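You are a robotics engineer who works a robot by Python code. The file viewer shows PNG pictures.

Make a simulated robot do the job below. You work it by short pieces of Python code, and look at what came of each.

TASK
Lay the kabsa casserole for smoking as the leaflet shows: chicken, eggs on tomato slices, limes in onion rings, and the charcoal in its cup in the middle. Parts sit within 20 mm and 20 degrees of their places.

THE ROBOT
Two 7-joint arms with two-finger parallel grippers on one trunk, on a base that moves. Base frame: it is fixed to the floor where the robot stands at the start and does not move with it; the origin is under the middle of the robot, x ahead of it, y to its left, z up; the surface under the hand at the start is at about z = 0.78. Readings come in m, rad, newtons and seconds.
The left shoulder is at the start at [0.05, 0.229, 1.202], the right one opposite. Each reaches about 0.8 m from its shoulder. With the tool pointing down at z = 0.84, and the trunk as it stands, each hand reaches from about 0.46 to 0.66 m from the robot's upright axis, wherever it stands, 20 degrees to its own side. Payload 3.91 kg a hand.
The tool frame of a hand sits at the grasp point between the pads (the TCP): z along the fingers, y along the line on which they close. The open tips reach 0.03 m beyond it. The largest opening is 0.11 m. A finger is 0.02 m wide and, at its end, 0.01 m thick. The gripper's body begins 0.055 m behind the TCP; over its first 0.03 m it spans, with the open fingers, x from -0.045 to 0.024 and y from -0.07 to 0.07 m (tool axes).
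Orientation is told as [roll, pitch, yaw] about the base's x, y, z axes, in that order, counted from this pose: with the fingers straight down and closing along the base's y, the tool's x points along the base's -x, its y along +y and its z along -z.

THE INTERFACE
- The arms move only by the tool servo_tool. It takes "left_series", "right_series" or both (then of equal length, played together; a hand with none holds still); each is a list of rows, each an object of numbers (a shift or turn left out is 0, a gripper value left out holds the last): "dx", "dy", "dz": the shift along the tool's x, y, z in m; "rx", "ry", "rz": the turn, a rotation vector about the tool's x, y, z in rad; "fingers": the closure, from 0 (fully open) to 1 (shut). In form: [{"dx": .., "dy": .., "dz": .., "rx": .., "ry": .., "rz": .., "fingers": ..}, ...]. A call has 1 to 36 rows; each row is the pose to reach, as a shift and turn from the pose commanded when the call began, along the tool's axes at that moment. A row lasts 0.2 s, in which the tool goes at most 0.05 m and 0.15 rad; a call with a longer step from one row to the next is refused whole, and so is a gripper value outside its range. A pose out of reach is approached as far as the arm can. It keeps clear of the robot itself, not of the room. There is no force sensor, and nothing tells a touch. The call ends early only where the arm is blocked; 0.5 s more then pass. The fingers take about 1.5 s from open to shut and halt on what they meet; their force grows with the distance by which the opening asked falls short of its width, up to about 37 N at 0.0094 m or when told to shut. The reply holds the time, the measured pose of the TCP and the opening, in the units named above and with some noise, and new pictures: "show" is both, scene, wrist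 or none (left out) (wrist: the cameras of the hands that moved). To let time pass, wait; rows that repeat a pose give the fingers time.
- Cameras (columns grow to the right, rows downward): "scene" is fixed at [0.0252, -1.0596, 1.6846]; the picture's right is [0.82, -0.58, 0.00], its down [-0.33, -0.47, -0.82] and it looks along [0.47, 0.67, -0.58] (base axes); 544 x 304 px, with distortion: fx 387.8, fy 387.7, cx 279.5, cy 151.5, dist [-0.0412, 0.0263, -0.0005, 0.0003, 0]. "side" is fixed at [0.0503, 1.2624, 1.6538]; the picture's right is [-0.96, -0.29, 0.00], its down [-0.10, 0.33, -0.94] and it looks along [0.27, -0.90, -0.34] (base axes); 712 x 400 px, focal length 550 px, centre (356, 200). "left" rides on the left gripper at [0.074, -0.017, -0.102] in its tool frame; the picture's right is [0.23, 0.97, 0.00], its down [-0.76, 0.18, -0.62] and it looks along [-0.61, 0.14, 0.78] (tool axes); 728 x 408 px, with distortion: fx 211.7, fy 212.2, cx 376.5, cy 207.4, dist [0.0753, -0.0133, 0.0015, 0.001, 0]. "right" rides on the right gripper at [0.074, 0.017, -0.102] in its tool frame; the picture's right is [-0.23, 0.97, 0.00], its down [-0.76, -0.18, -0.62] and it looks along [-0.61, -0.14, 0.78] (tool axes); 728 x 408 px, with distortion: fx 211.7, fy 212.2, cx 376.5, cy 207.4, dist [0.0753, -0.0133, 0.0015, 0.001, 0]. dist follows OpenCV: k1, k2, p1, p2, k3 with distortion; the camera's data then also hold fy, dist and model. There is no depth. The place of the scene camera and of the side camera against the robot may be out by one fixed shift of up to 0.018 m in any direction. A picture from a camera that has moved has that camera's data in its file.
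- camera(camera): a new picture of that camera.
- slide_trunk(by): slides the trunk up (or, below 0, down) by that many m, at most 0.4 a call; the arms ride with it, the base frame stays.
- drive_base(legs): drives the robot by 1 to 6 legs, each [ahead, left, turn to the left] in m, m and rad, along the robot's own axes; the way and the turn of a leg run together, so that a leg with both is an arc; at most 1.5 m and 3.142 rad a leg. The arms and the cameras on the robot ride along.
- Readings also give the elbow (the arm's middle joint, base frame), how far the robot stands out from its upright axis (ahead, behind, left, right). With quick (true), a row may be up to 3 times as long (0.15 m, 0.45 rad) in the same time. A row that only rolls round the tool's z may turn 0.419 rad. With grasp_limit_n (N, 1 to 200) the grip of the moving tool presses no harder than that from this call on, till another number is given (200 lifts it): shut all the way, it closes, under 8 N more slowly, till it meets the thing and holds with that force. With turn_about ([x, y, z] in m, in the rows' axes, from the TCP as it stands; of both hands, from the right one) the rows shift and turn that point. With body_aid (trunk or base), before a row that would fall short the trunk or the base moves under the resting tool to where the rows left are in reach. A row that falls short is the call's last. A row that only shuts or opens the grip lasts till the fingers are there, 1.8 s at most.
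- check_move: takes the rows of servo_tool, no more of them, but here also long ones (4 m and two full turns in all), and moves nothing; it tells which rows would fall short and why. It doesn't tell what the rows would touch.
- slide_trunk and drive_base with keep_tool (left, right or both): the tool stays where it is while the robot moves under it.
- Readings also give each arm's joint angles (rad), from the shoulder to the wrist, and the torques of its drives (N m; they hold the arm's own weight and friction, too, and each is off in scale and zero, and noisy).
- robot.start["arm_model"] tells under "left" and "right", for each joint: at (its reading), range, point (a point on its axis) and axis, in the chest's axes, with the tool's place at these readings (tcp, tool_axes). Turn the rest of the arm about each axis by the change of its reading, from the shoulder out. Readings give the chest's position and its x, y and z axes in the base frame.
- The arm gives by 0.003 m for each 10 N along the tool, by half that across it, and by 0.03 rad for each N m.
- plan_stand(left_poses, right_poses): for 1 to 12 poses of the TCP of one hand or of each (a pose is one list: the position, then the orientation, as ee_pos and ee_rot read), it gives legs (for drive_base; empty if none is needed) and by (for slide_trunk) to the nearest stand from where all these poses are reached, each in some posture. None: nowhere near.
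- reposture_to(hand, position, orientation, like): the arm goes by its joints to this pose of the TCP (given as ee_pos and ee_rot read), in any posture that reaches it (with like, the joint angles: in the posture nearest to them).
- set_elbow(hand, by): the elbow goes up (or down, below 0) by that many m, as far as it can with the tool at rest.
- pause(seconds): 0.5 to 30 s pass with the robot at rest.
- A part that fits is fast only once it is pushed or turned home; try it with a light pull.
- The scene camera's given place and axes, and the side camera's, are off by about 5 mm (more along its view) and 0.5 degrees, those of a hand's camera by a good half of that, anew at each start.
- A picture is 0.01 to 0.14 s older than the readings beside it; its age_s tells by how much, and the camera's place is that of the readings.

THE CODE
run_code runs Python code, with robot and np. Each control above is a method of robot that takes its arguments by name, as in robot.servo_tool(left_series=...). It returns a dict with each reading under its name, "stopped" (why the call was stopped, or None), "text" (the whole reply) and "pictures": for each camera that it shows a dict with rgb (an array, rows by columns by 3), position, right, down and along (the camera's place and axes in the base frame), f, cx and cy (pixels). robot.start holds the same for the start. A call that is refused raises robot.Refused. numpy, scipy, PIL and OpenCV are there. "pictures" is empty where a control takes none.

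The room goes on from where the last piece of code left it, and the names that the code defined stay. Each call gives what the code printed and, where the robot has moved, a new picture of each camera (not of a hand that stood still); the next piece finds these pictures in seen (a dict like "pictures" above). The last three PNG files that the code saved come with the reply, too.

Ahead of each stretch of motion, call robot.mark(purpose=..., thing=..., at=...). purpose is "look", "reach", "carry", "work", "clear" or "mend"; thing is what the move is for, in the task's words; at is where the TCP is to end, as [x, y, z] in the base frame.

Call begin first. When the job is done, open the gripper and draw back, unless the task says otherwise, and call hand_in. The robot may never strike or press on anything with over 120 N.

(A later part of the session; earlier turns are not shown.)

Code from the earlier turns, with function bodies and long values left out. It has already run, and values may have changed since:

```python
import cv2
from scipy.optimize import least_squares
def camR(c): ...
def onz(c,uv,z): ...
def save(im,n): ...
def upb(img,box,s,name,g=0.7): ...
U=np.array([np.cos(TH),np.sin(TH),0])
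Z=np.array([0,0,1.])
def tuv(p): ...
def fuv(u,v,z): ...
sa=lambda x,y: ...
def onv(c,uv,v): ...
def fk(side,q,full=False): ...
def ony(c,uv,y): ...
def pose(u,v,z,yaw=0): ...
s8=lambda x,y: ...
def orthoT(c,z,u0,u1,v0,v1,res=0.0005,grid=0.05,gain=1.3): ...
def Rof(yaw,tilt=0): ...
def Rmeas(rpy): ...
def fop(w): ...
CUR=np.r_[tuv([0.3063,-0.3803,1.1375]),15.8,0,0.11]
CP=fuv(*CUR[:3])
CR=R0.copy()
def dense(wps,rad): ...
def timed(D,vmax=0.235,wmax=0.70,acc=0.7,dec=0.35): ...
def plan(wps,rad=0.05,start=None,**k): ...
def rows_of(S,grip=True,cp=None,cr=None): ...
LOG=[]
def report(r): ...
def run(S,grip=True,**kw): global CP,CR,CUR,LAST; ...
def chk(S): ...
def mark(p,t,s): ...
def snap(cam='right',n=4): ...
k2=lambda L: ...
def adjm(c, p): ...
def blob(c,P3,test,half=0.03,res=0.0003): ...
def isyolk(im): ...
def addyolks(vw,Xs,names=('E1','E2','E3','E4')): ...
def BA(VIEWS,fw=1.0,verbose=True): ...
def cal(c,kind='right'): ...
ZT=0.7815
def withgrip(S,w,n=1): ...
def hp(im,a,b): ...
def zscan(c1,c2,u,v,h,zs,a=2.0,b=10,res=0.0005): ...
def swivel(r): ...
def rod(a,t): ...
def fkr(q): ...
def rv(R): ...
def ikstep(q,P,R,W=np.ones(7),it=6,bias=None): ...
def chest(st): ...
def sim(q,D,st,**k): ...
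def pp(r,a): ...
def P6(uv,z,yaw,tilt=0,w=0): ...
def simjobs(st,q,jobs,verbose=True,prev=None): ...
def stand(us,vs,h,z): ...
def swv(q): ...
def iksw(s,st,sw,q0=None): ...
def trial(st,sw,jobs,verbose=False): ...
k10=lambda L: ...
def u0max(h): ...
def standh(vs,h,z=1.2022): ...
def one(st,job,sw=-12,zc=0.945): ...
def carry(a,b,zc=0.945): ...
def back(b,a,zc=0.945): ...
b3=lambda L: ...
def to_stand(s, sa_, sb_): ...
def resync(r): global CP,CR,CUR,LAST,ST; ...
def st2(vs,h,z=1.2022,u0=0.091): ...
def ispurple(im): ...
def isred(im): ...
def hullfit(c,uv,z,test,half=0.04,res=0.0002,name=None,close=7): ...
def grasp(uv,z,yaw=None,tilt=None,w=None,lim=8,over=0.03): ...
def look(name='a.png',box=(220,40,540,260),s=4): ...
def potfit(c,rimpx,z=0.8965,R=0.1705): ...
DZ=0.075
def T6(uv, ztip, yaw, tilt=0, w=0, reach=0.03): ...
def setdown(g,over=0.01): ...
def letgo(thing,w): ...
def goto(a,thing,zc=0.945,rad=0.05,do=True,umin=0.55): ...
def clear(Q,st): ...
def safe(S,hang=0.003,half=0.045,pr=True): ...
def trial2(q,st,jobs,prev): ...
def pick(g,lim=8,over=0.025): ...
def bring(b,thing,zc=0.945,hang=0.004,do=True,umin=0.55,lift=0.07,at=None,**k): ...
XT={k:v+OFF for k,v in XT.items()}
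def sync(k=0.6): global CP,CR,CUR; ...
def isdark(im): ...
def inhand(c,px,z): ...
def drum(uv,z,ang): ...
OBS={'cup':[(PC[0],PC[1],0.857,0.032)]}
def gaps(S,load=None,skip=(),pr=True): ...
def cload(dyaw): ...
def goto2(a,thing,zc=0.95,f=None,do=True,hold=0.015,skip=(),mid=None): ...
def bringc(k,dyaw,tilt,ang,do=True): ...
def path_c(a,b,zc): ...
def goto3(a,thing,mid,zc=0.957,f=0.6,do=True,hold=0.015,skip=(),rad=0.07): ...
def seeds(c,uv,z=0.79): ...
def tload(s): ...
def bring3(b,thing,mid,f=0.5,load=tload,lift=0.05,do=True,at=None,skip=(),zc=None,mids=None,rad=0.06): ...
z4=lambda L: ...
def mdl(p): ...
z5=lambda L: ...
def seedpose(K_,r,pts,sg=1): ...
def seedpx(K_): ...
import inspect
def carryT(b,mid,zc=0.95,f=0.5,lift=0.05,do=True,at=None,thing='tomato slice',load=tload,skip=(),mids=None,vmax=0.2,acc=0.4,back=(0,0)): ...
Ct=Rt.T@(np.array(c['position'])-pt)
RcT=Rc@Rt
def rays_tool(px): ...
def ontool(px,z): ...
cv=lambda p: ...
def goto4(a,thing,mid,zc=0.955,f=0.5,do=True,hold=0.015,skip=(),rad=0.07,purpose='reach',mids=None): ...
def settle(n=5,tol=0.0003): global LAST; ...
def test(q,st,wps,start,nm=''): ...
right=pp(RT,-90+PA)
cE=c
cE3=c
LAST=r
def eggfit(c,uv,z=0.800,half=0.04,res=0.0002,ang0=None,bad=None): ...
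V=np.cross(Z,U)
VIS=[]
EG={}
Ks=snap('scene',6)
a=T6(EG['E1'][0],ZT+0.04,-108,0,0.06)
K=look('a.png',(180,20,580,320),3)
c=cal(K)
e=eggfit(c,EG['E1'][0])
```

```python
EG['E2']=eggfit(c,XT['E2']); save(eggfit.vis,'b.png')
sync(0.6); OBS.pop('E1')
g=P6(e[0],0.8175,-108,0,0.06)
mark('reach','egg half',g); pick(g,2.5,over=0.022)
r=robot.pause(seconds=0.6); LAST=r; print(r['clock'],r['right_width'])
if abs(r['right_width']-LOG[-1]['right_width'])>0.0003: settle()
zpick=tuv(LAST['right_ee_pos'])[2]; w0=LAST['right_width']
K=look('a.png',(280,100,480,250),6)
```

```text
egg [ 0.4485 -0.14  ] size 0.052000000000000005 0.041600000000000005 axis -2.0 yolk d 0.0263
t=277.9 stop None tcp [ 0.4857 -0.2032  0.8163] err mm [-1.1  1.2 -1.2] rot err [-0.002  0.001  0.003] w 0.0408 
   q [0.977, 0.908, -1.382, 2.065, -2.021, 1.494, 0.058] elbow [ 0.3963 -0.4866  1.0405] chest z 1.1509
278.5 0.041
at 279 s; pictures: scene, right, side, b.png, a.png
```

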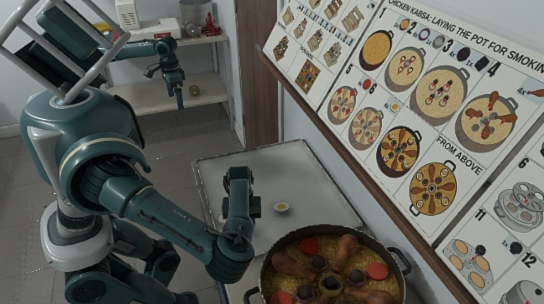

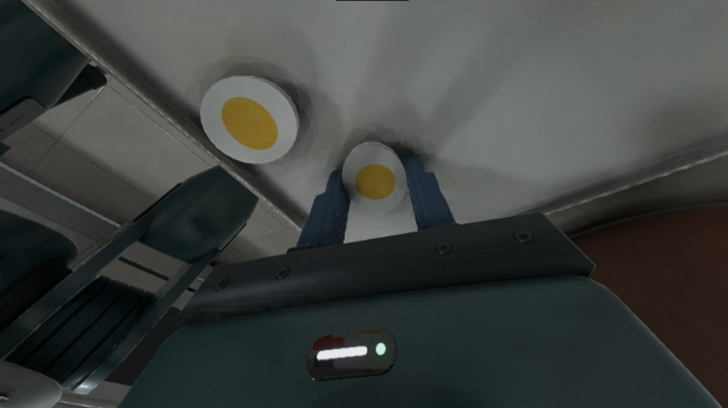

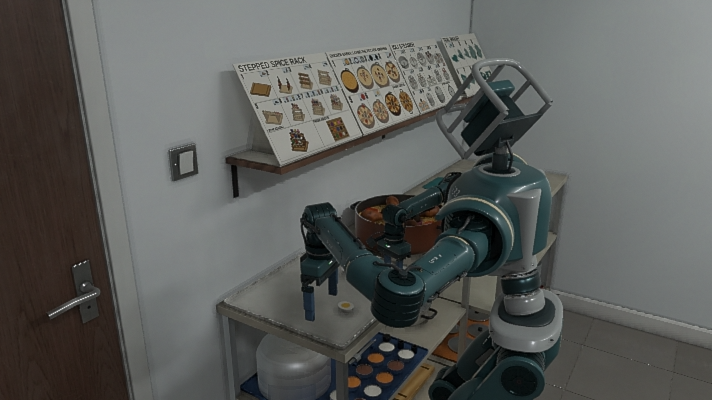

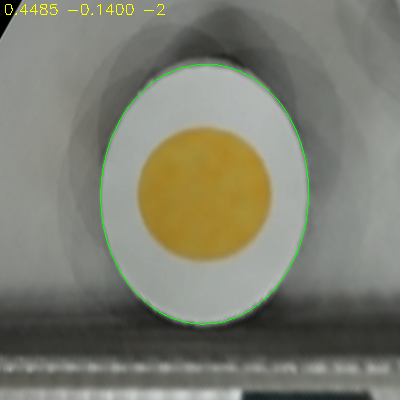

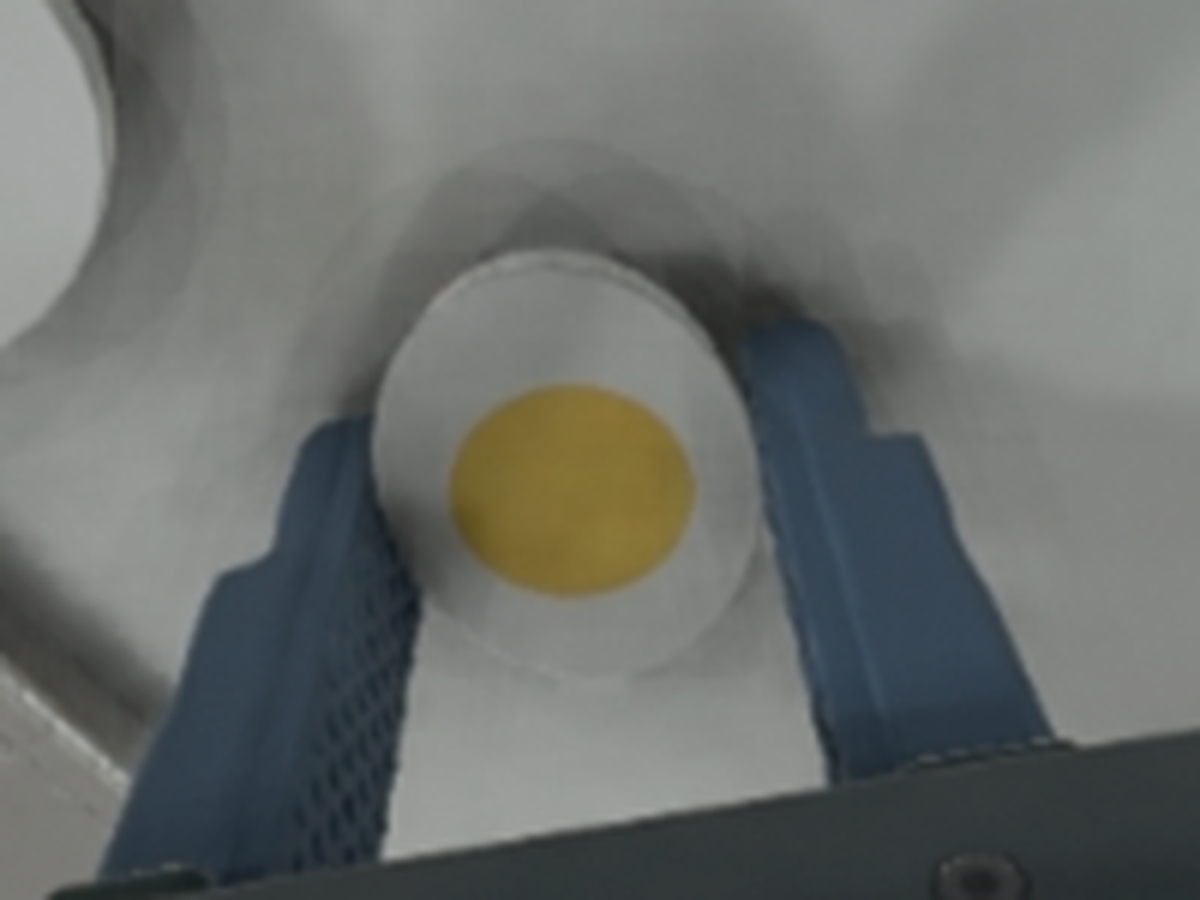

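```python
def eload(s):
    R=Rof(s[3],s[4]); P0=fuv(*s[:3]); return [(*tuv(P0+R@[x,0,z]),r) for x,z,r in ((0,.017,.019),(-.012,.019,.014),(.012,.019,.014),(-.021,.019,.005),(.021,.019,.005))]
Pe=ontool([[280+573/6-.42,100+490/6-.42]],zpick-0.800)[0]; print(Pe)
def eggpose(uv,yaw,tilt,Pe,ztop=0.800+DZ+0.0085):
    return np.r_[tuv(fuv(uv[0],uv[1],ztop)-Rof(yaw,tilt)@Pe),yaw,tilt,0]
gR=eggpose((0.6237,-0.642),-90.5,0,Pe); print(gR); b=gR.copy(); b[2]+=0.018
mark('carry','egg half',gR)
l=CUR.copy(); l[2]+=0.04; run(plan([l],acc=0.35,dec=0.5))
if LAST['right_width']>w0-0.001:
    w1=CUR.copy(); w1[2]=0.93; w2=P6((0.515,-0.29),0.958,-104); w3=gR.copy(); w3[2]=0.958
    S=plan([w1,w2,w3,b],[0.05,0.04,0.02],acc=0.4,dec=0.3,vmax=0.22); ok=safe(S,0.005); gp=gaps(S,eload); assert ok and gp>0.004; run(S)
K=look('a.png',(180,20,580,320),3)
```

```text
[0.0041 0.0014 0.0163]
[  0.6222  -0.6461   0.8998 -90.5      0.       0.    ]
t=279.7 stop None tcp [ 0.4851 -0.2049  0.8571] err mm [-1.7 -0.4 -0.4] rot err [-0.002  0.001  0.003] w 0.041 
   q [1.04, 0.929, -1.33, 2.122, -1.936, 1.573, 0.073] elbow [ 0.3969 -0.4914  1.0534] chest z 1.1509
rows 16 ikerr 0.0001 margins [1.73 1.12 1.24 0.34 0.94 0.31 1.21] shelf,wall,low [0.026 0.193 0.074] rim -0.014 sw -5 | every row is in reach
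   gaps [('pot', 0.006), ('P2', 0.019), ('TR', 0.02), ('lime-90', 0.03)]
t=283.2 stop None tcp [ 0.6221 -0.6467  0.9174] err mm [-0.2 -0.6 -0.4] rot err [-0.001  0.008 -0.003] w 0.041 
   q [1.169, 1.267, -1.133, 0.881, -1.702, 1.541, -1.791] elbow [ 0.3379 -0.5572  1.1182] chest z 1.1541
at 283 s; pictures: scene, right, side, a.png
```

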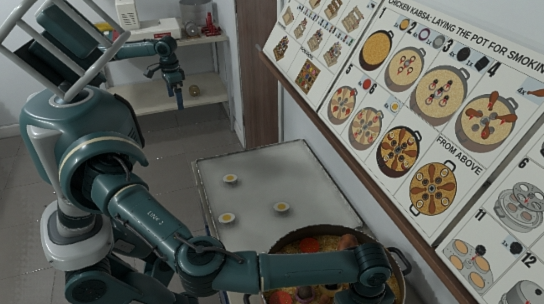

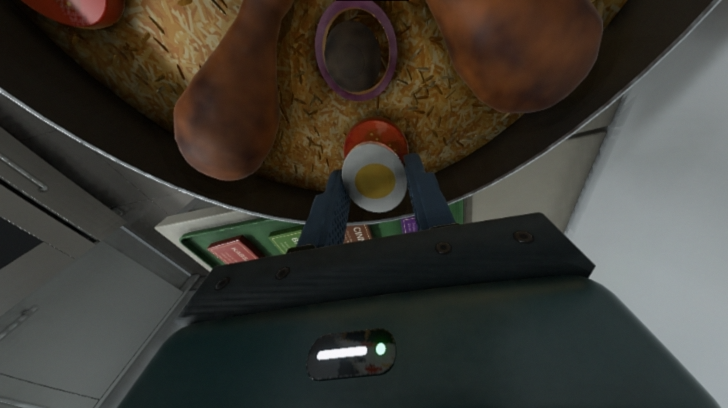

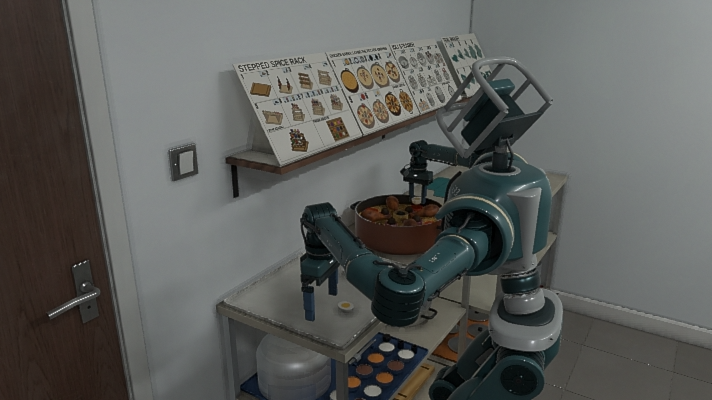

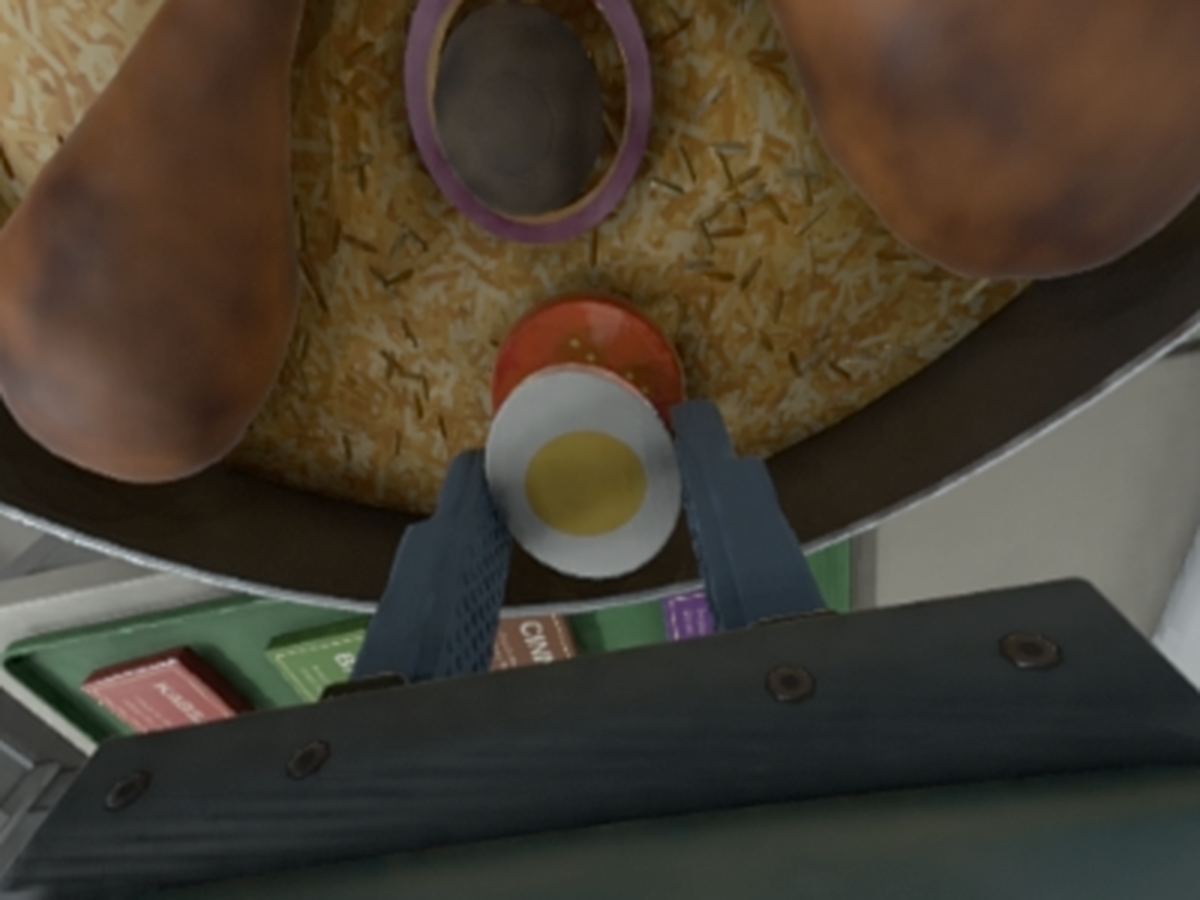

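```python
c=cal(K)
print(ontool(cv([(586,422)]),0.052), ontool(cv([(586,483)]),0.0163), Ct)
def yolk_in_tool(K,box=(340,140,415,220)):
    im=cv2.resize(K['rgb'][box[1]:box[3],box[0]:box[2]].astype(np.float32),None,fx=8,fy=8,interpolation=cv2.INTER_CUBIC)
    s=(im[...,0]+im[...,1])/2-im[...,2]; s=s/np.maximum((im[...,0]+im[...,1])/2,1); s[im[...,0]>1.45*im[...,1]]=0
    m=(s>0.38).astype(np.uint8); m=cv2.morphologyEx(m,cv2.MORPH_OPEN,np.ones((15,15),np.uint8)); n,lab,st,cen=cv2.connectedComponentsWithStats(m)
    i=1+np.argmin(np.linalg.norm(cen[1:]-[(375-box[0])*8,(180-box[1])*8],axis=1)); cs_=max(cv2.findContours((lab==i).astype(np.uint8),cv2.RETR_EXTERNAL,cv2.CHAIN_APPROX_NONE)[0],key=len)[:,0]
    px=(cs_[::4]+0.5)/8-0.5+box[:2]; D=rays_tool(px)
    def f(p,R0=0.01325):
        n=np.array([np.sin(p[3]),0,np.cos(p[3])]); t=((p[:3]-Ct)@n)/(D@n); W=Ct+D*t[:,None]; return (np.linalg.norm(W-p[:3],axis=1)-R0)*1000
    o=least_squares(f,[0,0,0.016,0]); print('yolk in tool',o.x[:3].round(4),'tilt %.1f'%np.degrees(o.x[3]),'rms %.2f'%o.fun.std()); return o.x
Y=yolk_in_tool(K)
pc=potfit(c,cv([(5,512),(110,556),(230,587),(340,604),(560,611),(660,595),(860,530),(960,480),(1080,408),(1190,328)]))
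print(tuv(np.array(LAST['right_ee_pos'])+Rmeas(LAST['right_ee_rot'])@Y[:3]))
print(tuv(onz(c,cv([(579,351)]),0.8645)))
```

```text
[[0.0016 0.0007 0.052 ]] [[0.0045 0.0015 0.0163]] [ 0.0749  0.0183 -0.103 ]
yolk in tool [0.0031 0.0009 0.0173] tilt 0.6 rms 0.07
pot [ 0.6253 -0.5125] [-0.4  1.4  0.3 -1.  -0.3 -0.4  0.1  0.1  0.4  0. ]
[ 0.6229 -0.6436  0.9   ]
[[ 0.6257 -0.6277  0.8645]]
at 283 s; pictures: none, as the robot has not moved
```

```python
def toolpt(c,Pt):   # world place of a tool-frame point, by the camera's own pose
    Rt_=camR(c).T@RcT; return tuv(np.array(c['position'])+Rt_@(np.array(Pt)-Ct))
ew=toolpt(c,Y[:3]); print('egg',ew,'tcp by cam',toolpt(c,[0,0,0]),tuv(LAST['right_ee_pos']))
d=np.array([0.6247,-0.6419])-ew[:2]; print(d); assert np.abs(d).max()<0.006
g=CUR.copy(); g[:2]+=d*0.8; g[2]=0.8995
setdown(g); letgo('egg half',0.058); K=look('a.png',(180,20,580,320),3)
c=cal(K); e=eggfit(c,right,z=0.883); save(eggfit.vis,'b.png'); yolk_in_tool(K)
```

```text
egg [ 0.6232 -0.6446  0.8992] tcp by cam [ 0.6224 -0.6477  0.9165] [ 0.6221 -0.6467  0.9174]
[0.0015 0.0027]
t=284.2 stop None tcp [ 0.6226 -0.6446  0.9003] err mm [-0.8 -0.7  0.8] rot err [-0.002  0.005 -0.004] w 0.041 
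   q [1.133, 1.257, -1.136, 0.871, -1.686, 1.501, -1.791] elbow [ 0.3362 -0.556   1.1125] chest z 1.1541
t=284.7 stop None tcp [ 0.6225 -0.6442  0.8984] err mm [-0.9 -0.3 -1.1] rot err [-0.002  0.005 -0.004] w 0.0576 
   q [1.129, 1.257, -1.136, 0.873, -1.684, 1.497, -1.791] elbow [ 0.3362 -0.556   1.1125] chest z 1.154
egg [ 0.6005 -0.6129] size 0.052000000000000005 0.038400000000000004 axis -62.0 yolk d 0.0323
yolk in tool [0.0032 0.0008 0.0152] tilt 0.7 rms 0.06
at 285 s; pictures: scene, right, side, a.png, b.png
```

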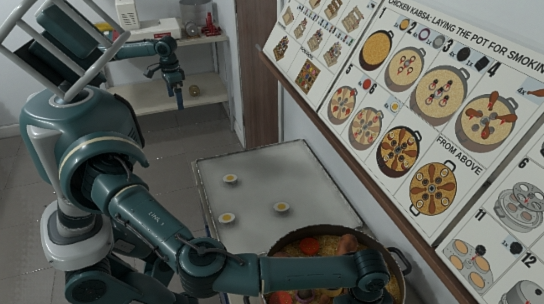

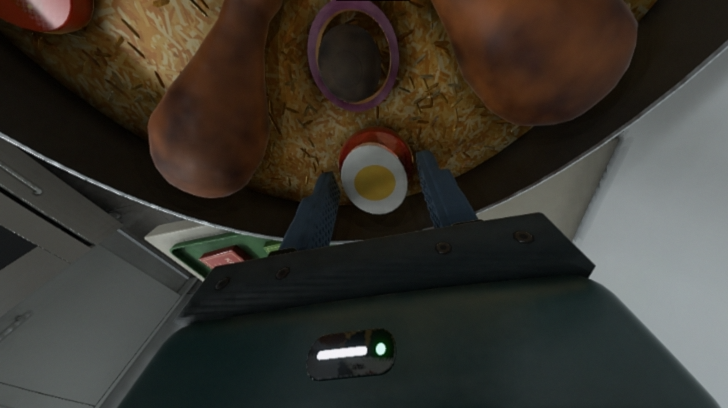

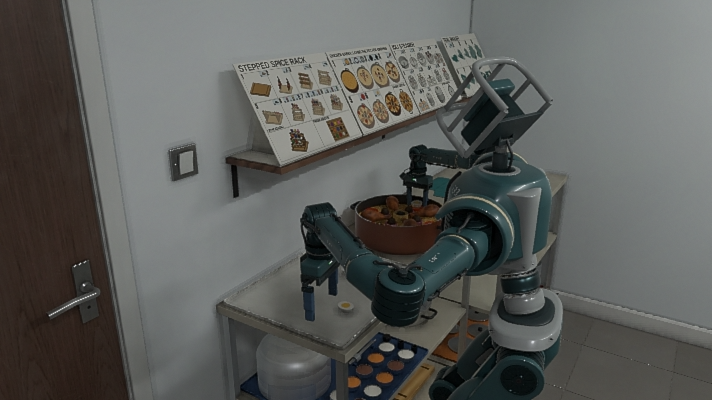

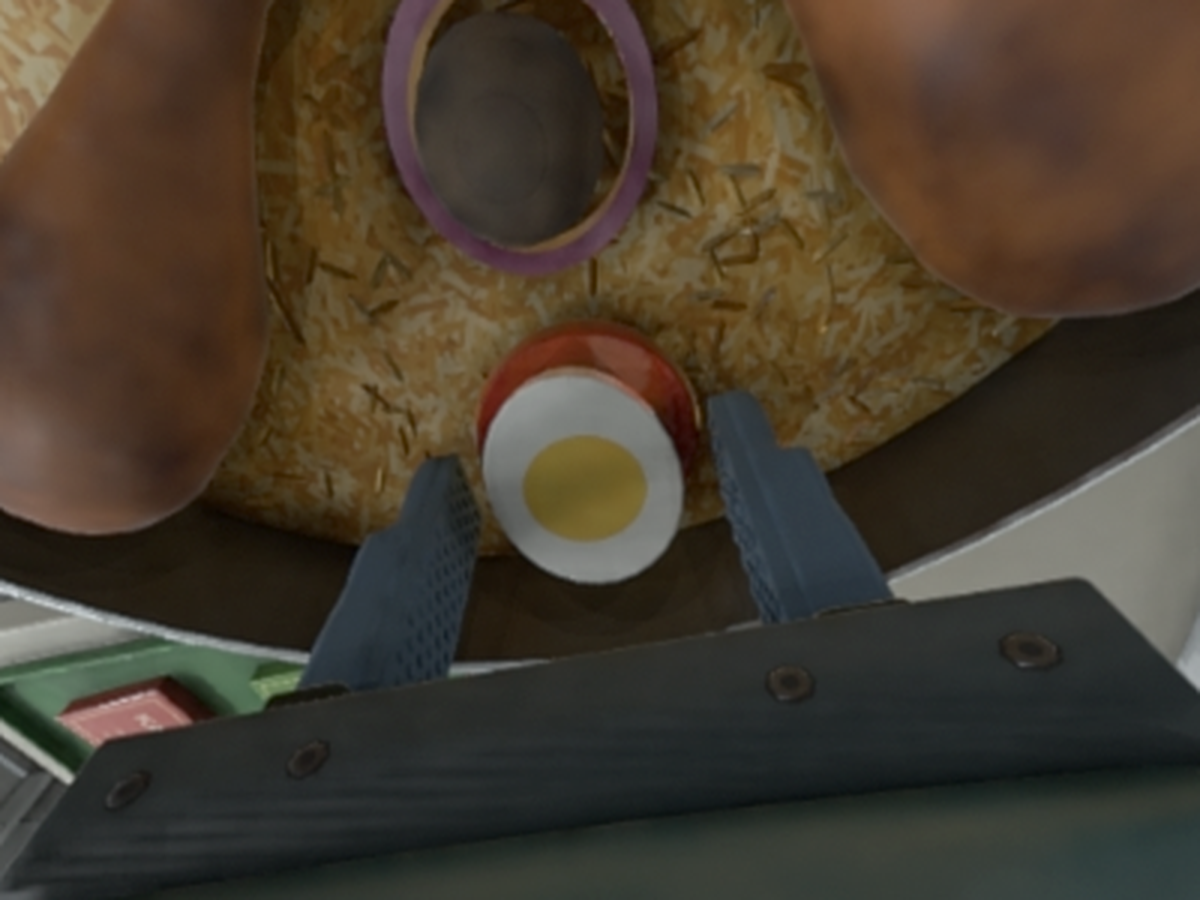

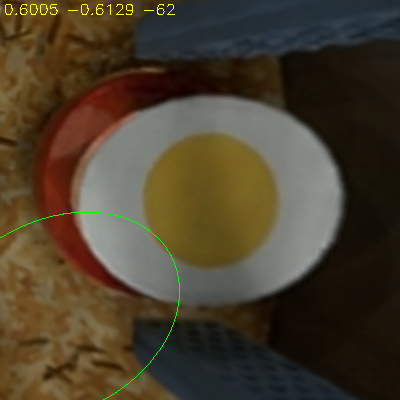

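```python
def addegg(k,uv): OBS[k]=[(uv[0],uv[1],0.865,0.019)]
addegg('ER',(0.6237,-0.644))
a=T6(EG['E3'][0],ZT+0.04,-192,7,0.06)
S=goto4(a,'egg half',(0.62,-0.24),zc=0.953,f=0.8,skip=('TR','ER'),rad=0.06)
K=look('a.png',(180,20,580,320),3); c=cal(K); e=eggfit(c,EG['E3'][0]); save(eggfit.vis,'b.png'); print('tcp by cam',toolpt(c,[0,0,0]))
```

```text
rows 17 ikerr 0.0001 margins [1.74 0.99 1.31 0.77 0.78 0.34 1.21] shelf,wall,low [0.026 0.152 0.058] rim 0.026 sw -17 | every row is in reach
   gaps [('pot', 0.016), ('E3', 0.022), ('P1', 0.033), ('P4', 0.036)]
t=288.5 stop None tcp [ 0.6195 -0.1475  0.8492] err mm [-1.8 -0.8 -2.1] rot err [-0.003  0.003  0.002] w 0.0598 
   q [1.1, 0.593, -1.274, 1.588, -2.073, 1.567, 1.316] elbow [ 0.4498 -0.3999  1.0396] chest z 1.1538
egg [ 0.6256 -0.1488] size 0.052000000000000005 0.041600000000000005 axis -11.0 yolk d 0.0263
tcp by cam [ 0.6177 -0.1475  0.8476]
at 289 s; pictures: scene, right, side, a.png, b.png
```

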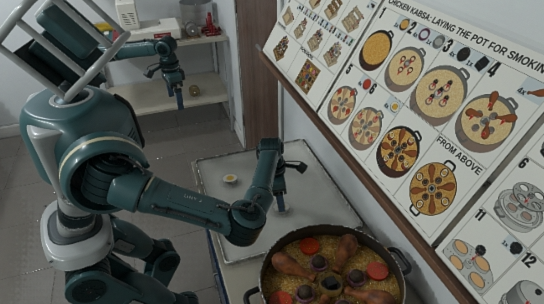

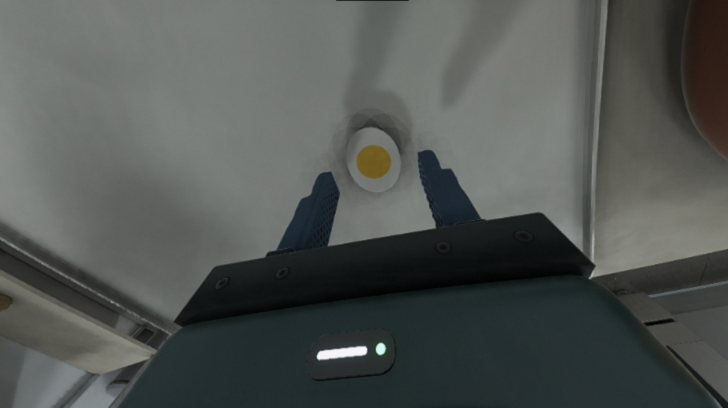

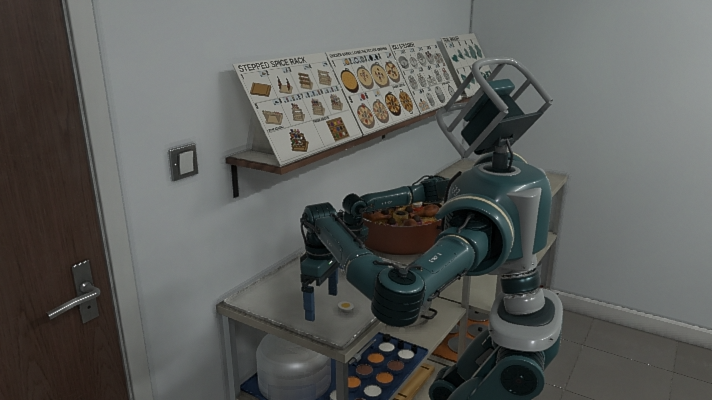

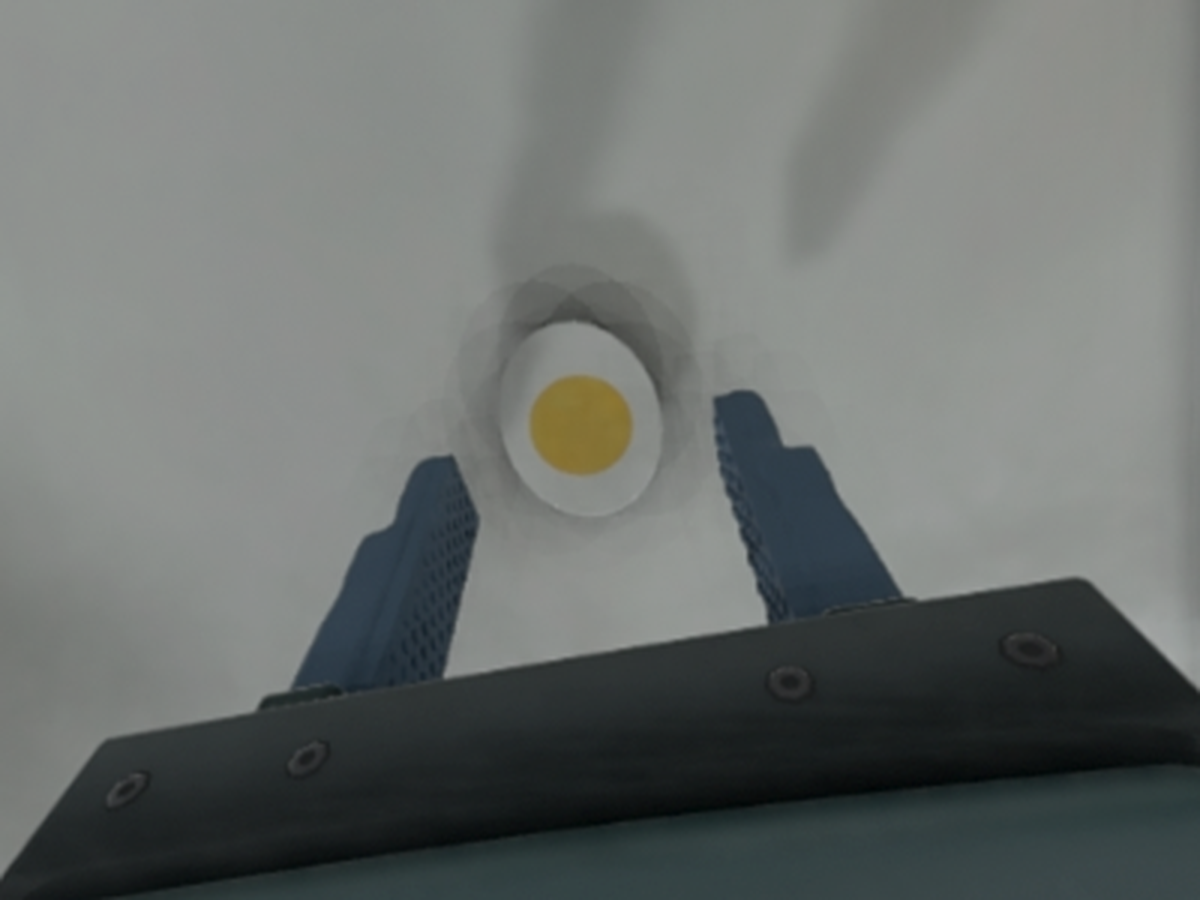

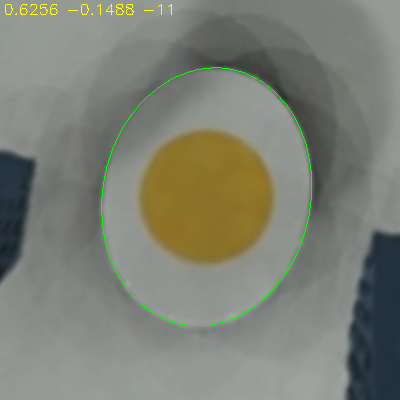

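```python
def synccam(c,k=0.7):
    global CUR,CP,CR
    p=toolpt(c,[0,0,0]); CUR=CUR.copy(); CUR[:3]+=k*(p-CUR[:3]); CP=fuv(*CUR[:3]); CR=Rof(CUR[3],CUR[4])
synccam(c,0.5); OBS.pop('E3')
Pe=np.array([0,0.0005,0.019]); g=eggpose(e[0],-191,7,Pe,0.800); g[5]=0.06; print(g)
mark('reach','egg half',g); pick(g,2.5,over=0.02)
K=look('b.png',(280,100,480,250),4); Y=yolk_in_tool(K); w0=LAST['right_width']
assert 0.039<w0<0.0425 and abs(Y[0])<0.005
gF=eggpose((0.7545,-0.513),-180.5,7,Y[:3],0.8835); print(gF); b=gF.copy(); b[2]+=0.018
w1=CUR.copy(); w1[2]=0.89; w2=P6((0.655,-0.29),0.955,-187,7); w3=gF.copy(); w3[2]=0.955
S=plan([w1,w2,w3,b],[0.04,0.05,0.02],acc=0.4,dec=0.3,vmax=0.22); ok=safe(S,0.005); gp=gaps(S,eload); assert ok and gp>0.004
mark('carry','egg half',gF); run(S)
K=look('a.png',(180,20,580,320),3); c=cal(K); Y=yolk_in_tool(K); print(toolpt(c,Y[:3]))
```

```text
[   0.6234   -0.1478    0.8189 -191.        7.        0.06  ]
t=291.3 stop None tcp [ 0.6248 -0.1458  0.8197] err mm [1.4 2.  0.8] rot err [ 0.001  0.004 -0.001] w 0.0408 
   q [1.063, 0.574, -1.297, 1.525, -2.105, 1.503, 1.276] elbow [ 0.4408 -0.396   1.0289] chest z 1.1538
yolk in tool [0.0007 0.0009 0.0194] tilt -6.6 rms 0.05
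[   0.7515   -0.512     0.9027 -180.5       7.        0.    ]
rows 15 ikerr 0.0001 margins [1.6  0.98 1.27 0.6  0.76 0.35 1.71] shelf,wall,low [0.016 0.028 0.052] rim 0.020 sw -17 | every row is in reach
   gaps [('pot', 0.012), ('P3', 0.014), ('TF', 0.022), ('lime0', 0.025)]
t=294.8 stop None tcp [ 0.7523 -0.5129  0.9225] err mm [ 0.8 -0.8  1.8] rot err [-0.004  0.001 -0.006] w 0.041 
   q [1.325, 0.846, -1.112, 0.63, -1.88, 1.475, -0.068] elbow [ 0.4312 -0.4673  1.1103] chest z 1.1538
yolk in tool [0.0002 0.0009 0.0202] tilt -7.1 rms 0.05
[ 0.7541 -0.5134  0.9016]
at 295 s; pictures: scene, right, side, b.png, a.png
```

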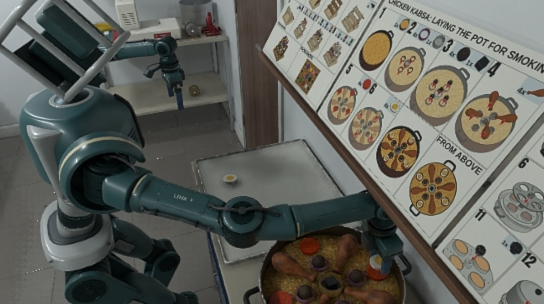

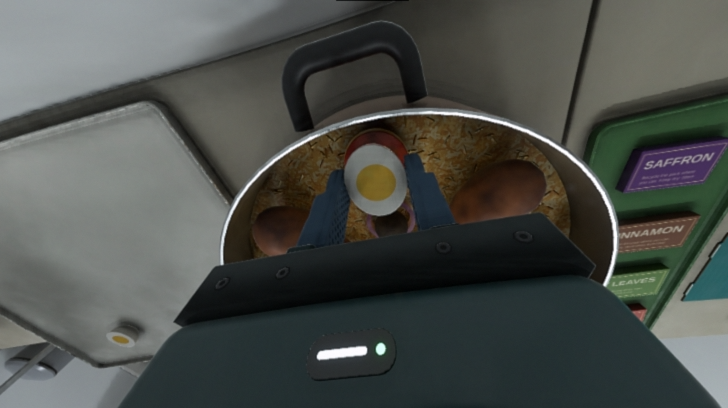

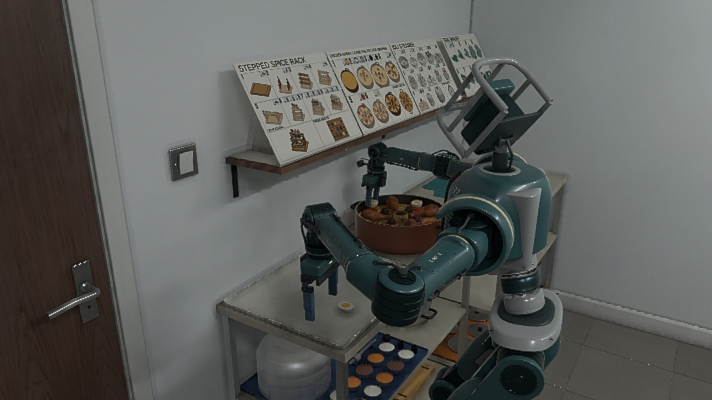

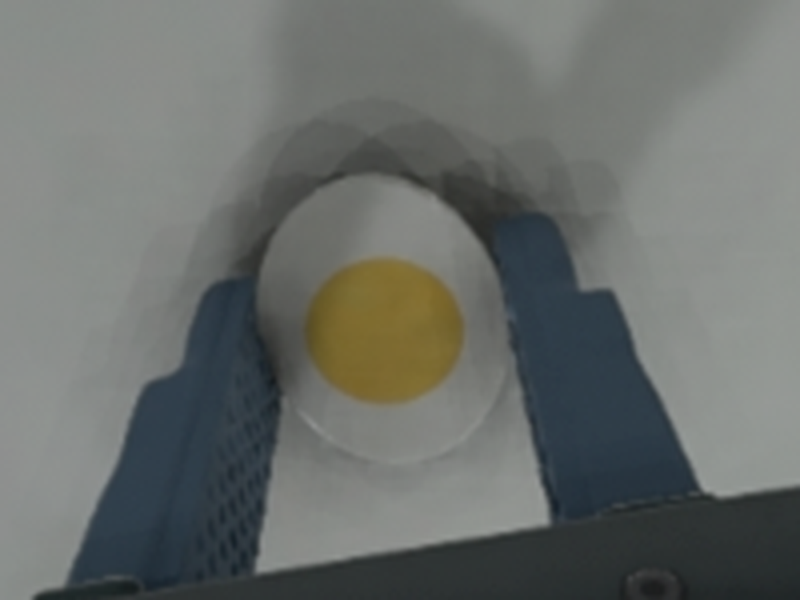

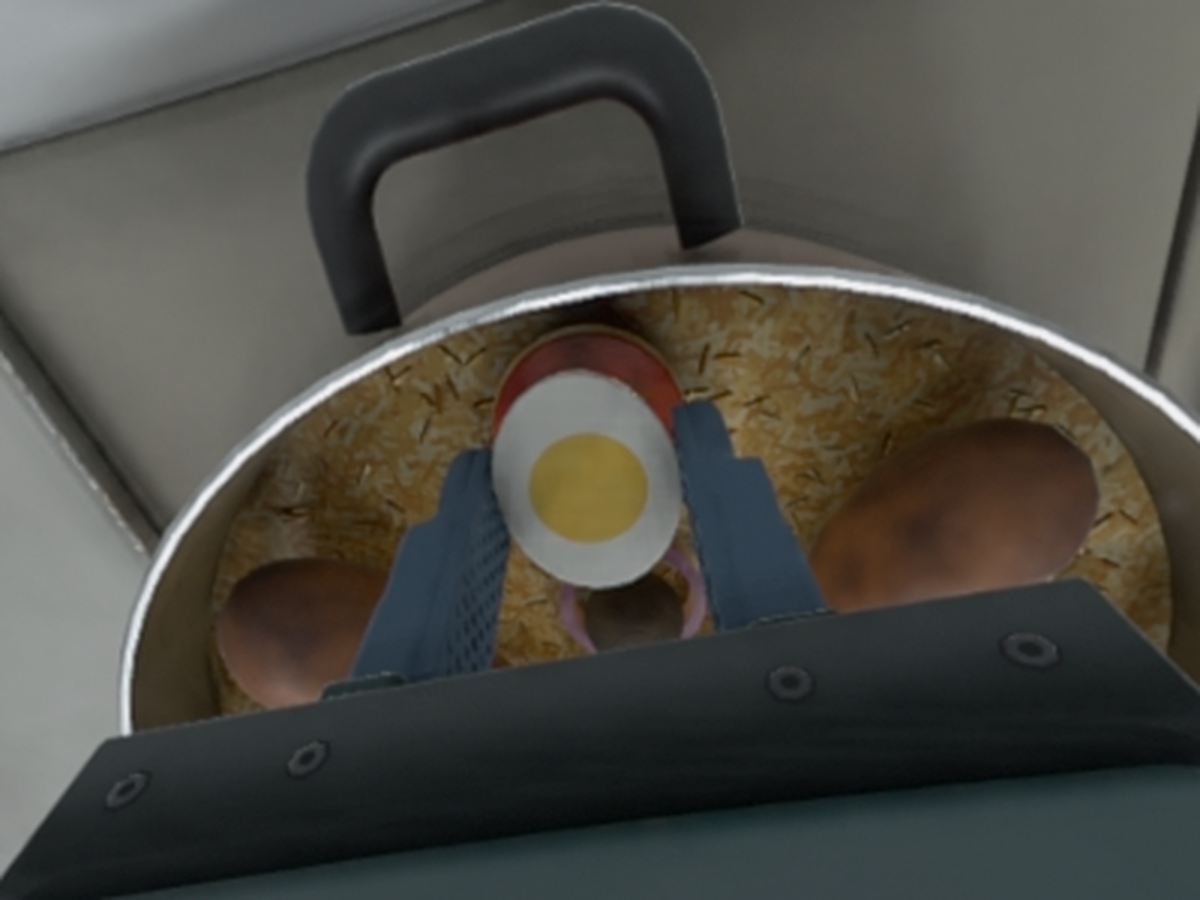

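```python
ew=toolpt(c,Y[:3]); g=CUR.copy(); g[:2]+=(np.array([0.7545,-0.513])-ew[:2])*0.7; g[2]+=0.8833-ew[2]; print(g)
setdown(g); letgo('egg half',0.058); K=look('b.png',(280,100,480,250),4); c=cal(K); Y=yolk_in_tool(K); ew=toolpt(c,Y[:3]); print(ew)
assert abs(ew[2]-0.883)<0.004 and abs(np.degrees(Y[3])+7)<6
addegg('EF',ew)
a=T6(EG['E2'][0],ZT+0.04,-182,0,0.06)
S=goto4(a,'egg half',(0.51,-0.215),zc=0.953,f=0.8,skip=('TF','EF'),rad=0.06)
K=look('a.png',(180,20,580,320),3); c=cal(K); e=eggfit(c,EG['E2'][0]); save(eggfit.vis,'c.png'); print('tcp by cam',toolpt(c,[0,0,0]))
```

```text
[   0.7517   -0.5117    0.9024 -180.5       7.        0.    ]
t=295.7 stop None tcp [ 0.7525 -0.5111  0.9031] err mm [0.8 0.6 0.7] rot err [-0.003  0.001 -0.005] w 0.041 
   q [1.293, 0.831, -1.114, 0.604, -1.874, 1.436, -0.077] elbow [ 0.4329 -0.4644  1.1025] chest z 1.1538
t=296.5 stop None tcp [ 0.7524 -0.5111  0.9031] err mm [0.7 0.6 0.7] rot err [-0.003  0.001 -0.005] w 0.0577 
   q [1.293, 0.831, -1.112, 0.604, -1.874, 1.436, -0.077] elbow [ 0.4329 -0.4644  1.1025] chest z 1.1538
yolk in tool [0.0004 0.0008 0.0201] tilt -6.9 rms 0.05
[ 0.7542 -0.5123  0.8825]
rows 15 ikerr 0.0001 margins [1.62 1.12 1.24 0.34 0.84 0.25 1.43] shelf,wall,low [0.018 0.027 0.04 ] rim 0.026 sw -18 | every row is in reach
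   gaps [('P3', 0.016), ('pot', 0.021), ('E2', 0.023), ('P4', 0.031)]
t=299.9 stop None tcp [ 0.4475 -0.1399  0.8511] err mm [-1.   0.1 -0.4] rot err [-0.003 -0.001  0.   ] w 0.0602 
   q [0.998, 0.716, -1.346, 2.154, -2.018, 1.665, 1.58] elbow [ 0.4197 -0.4386  1.0221] chest z 1.1523
egg [ 0.446 -0.139] size 0.0536 0.0408 axis -4.0 yolk d 0.0261
tcp by cam [ 0.4454 -0.1407  0.8497]
at 300 s; pictures: scene, right, side, b.png, a.png, c.png
```

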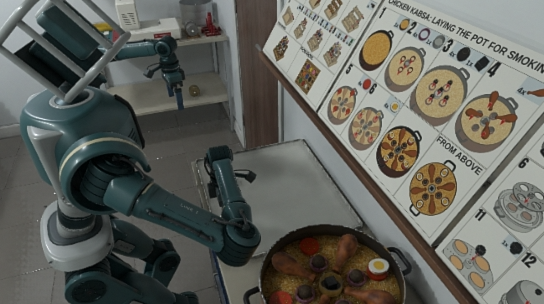

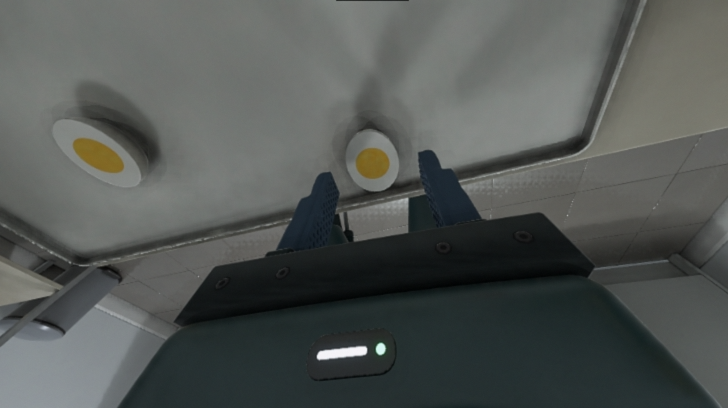

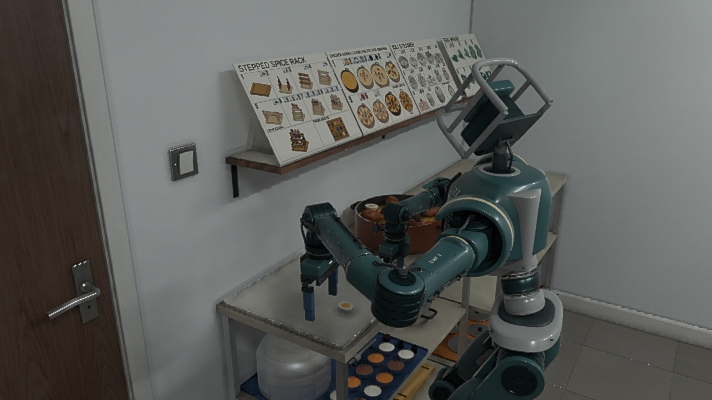

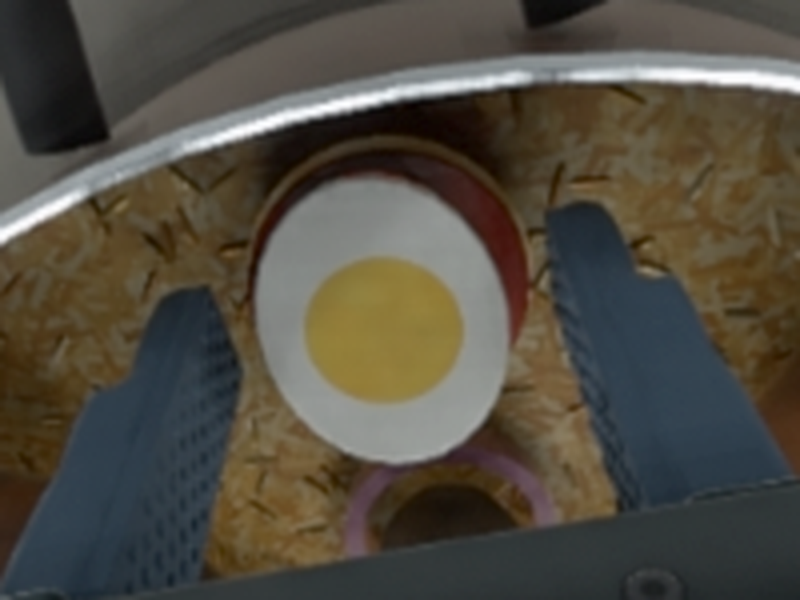

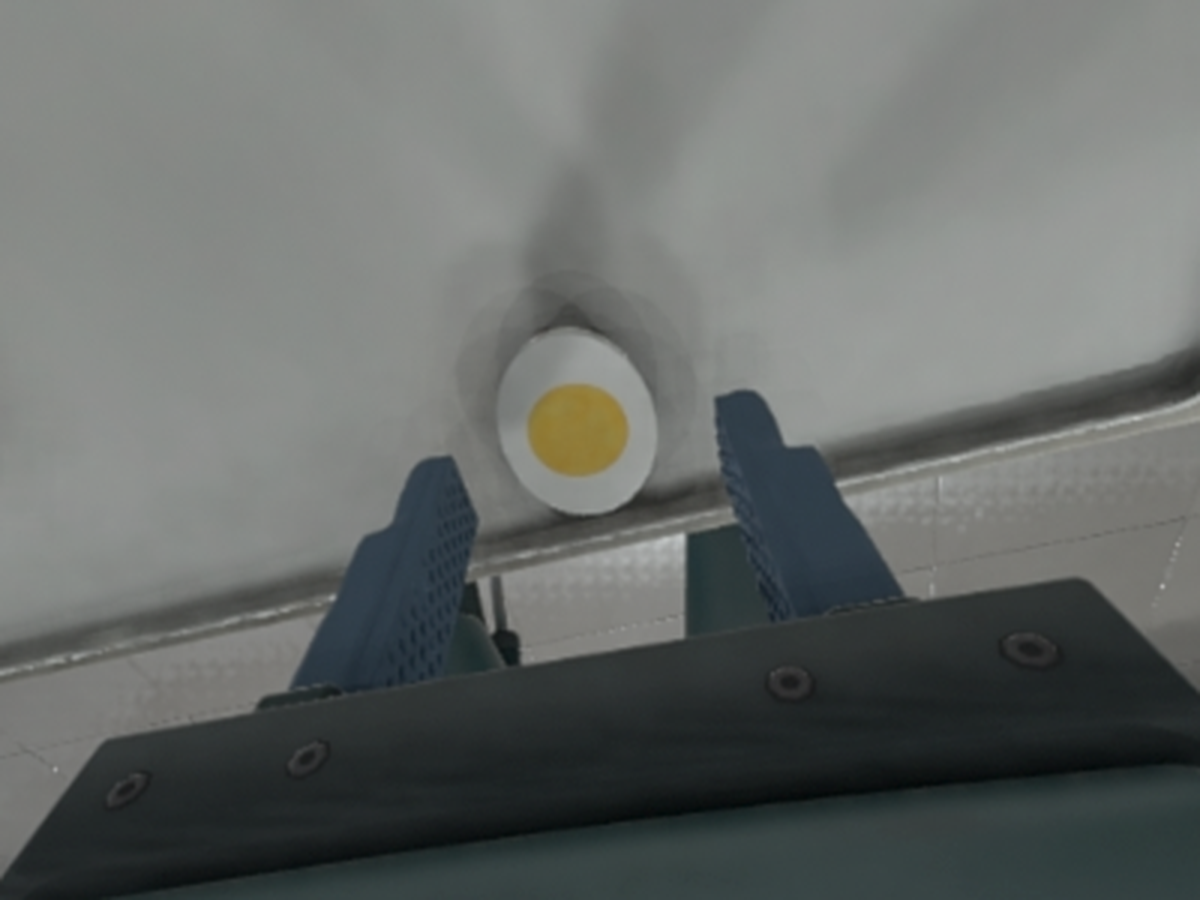

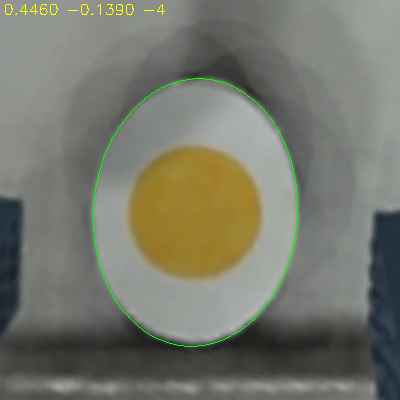

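```python
synccam(c,0.5); OBS.pop('E2')
Pe=np.array([0,0.0005,0.0185]); g=eggpose(e[0],-183,0,Pe,0.800); g[5]=0.06; print(g)
mark('reach','egg half',g); pick(g,2.5,over=0.02)
K=look('b.png',(280,100,480,250),4); Y=yolk_in_tool(K); w0=LAST['right_width']
assert 0.039<w0<0.0425 and abs(Y[0])<0.005
tN=np.array([0.4955,-0.5122]); gN=eggpose(tN,-180.5,0,Y[:3],0.8835); print(gN); b=gN.copy(); b[2]+=0.018
w1=CUR.copy(); w1[2]=0.89; w2=P6((0.47,-0.29),0.957,-182,0); w3=gN.copy(); w3[2]=0.957
S=plan([w1,w2,w3,b],[0.04,0.05,0.02],acc=0.4,dec=0.3,vmax=0.22); ok=safe(S,0.005); gp=gaps(S,eload); assert ok and gp>0.004
mark('carry','egg half',gN); run(S)
K=look('a.png',(180,20,580,320),3); c=cal(K); Y=yolk_in_tool(K); print(toolpt(c,Y[:3]))
```

```text
[   0.4461   -0.1385    0.8185 -183.        0.        0.06  ]
t=303.2 stop None tcp [ 0.4484 -0.1374  0.8201] err mm [2.3 1.1 1.6] rot err [-0.003  0.001  0.004] w 0.0409 
   q [0.946, 0.705, -1.382, 2.103, -2.091, 1.609, 1.569] elbow [ 0.414  -0.4364  1.0081] chest z 1.1523
yolk in tool [-0.0008  0.0009  0.0205] tilt 0.0 rms 0.05
[   0.4963   -0.5113    0.904  -180.5       0.        0.    ]
rows 14 ikerr 0.0002 margins [1.87 0.83 1.19 0.21 0.77 0.28 1.4 ] shelf,wall,low [0.131 0.27  0.032] rim 0.025 sw 11 | every row is in reach
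   gaps [('pot', 0.013), ('TN', 0.024), ('lime180', 0.027), ('P2', 0.027)]
t=306.6 stop None tcp [ 0.4969 -0.5103  0.9252] err mm [0.6 1.  3.2] rot err [-0.002 -0.002 -0.   ] w 0.0103 
   q [1.023, 1.721, -1.22, 1.899, -1.559, 1.363, 0.377] elbow [ 0.2161 -0.5991  1.1756] chest z 1.1552
yolk in tool [ 0.0875  0.0151 -0.1005] tilt -11.2 rms 0.00
[ 0.5839 -0.5268  1.0242]
at 307 s; pictures: scene, right, side, b.png, a.png
```

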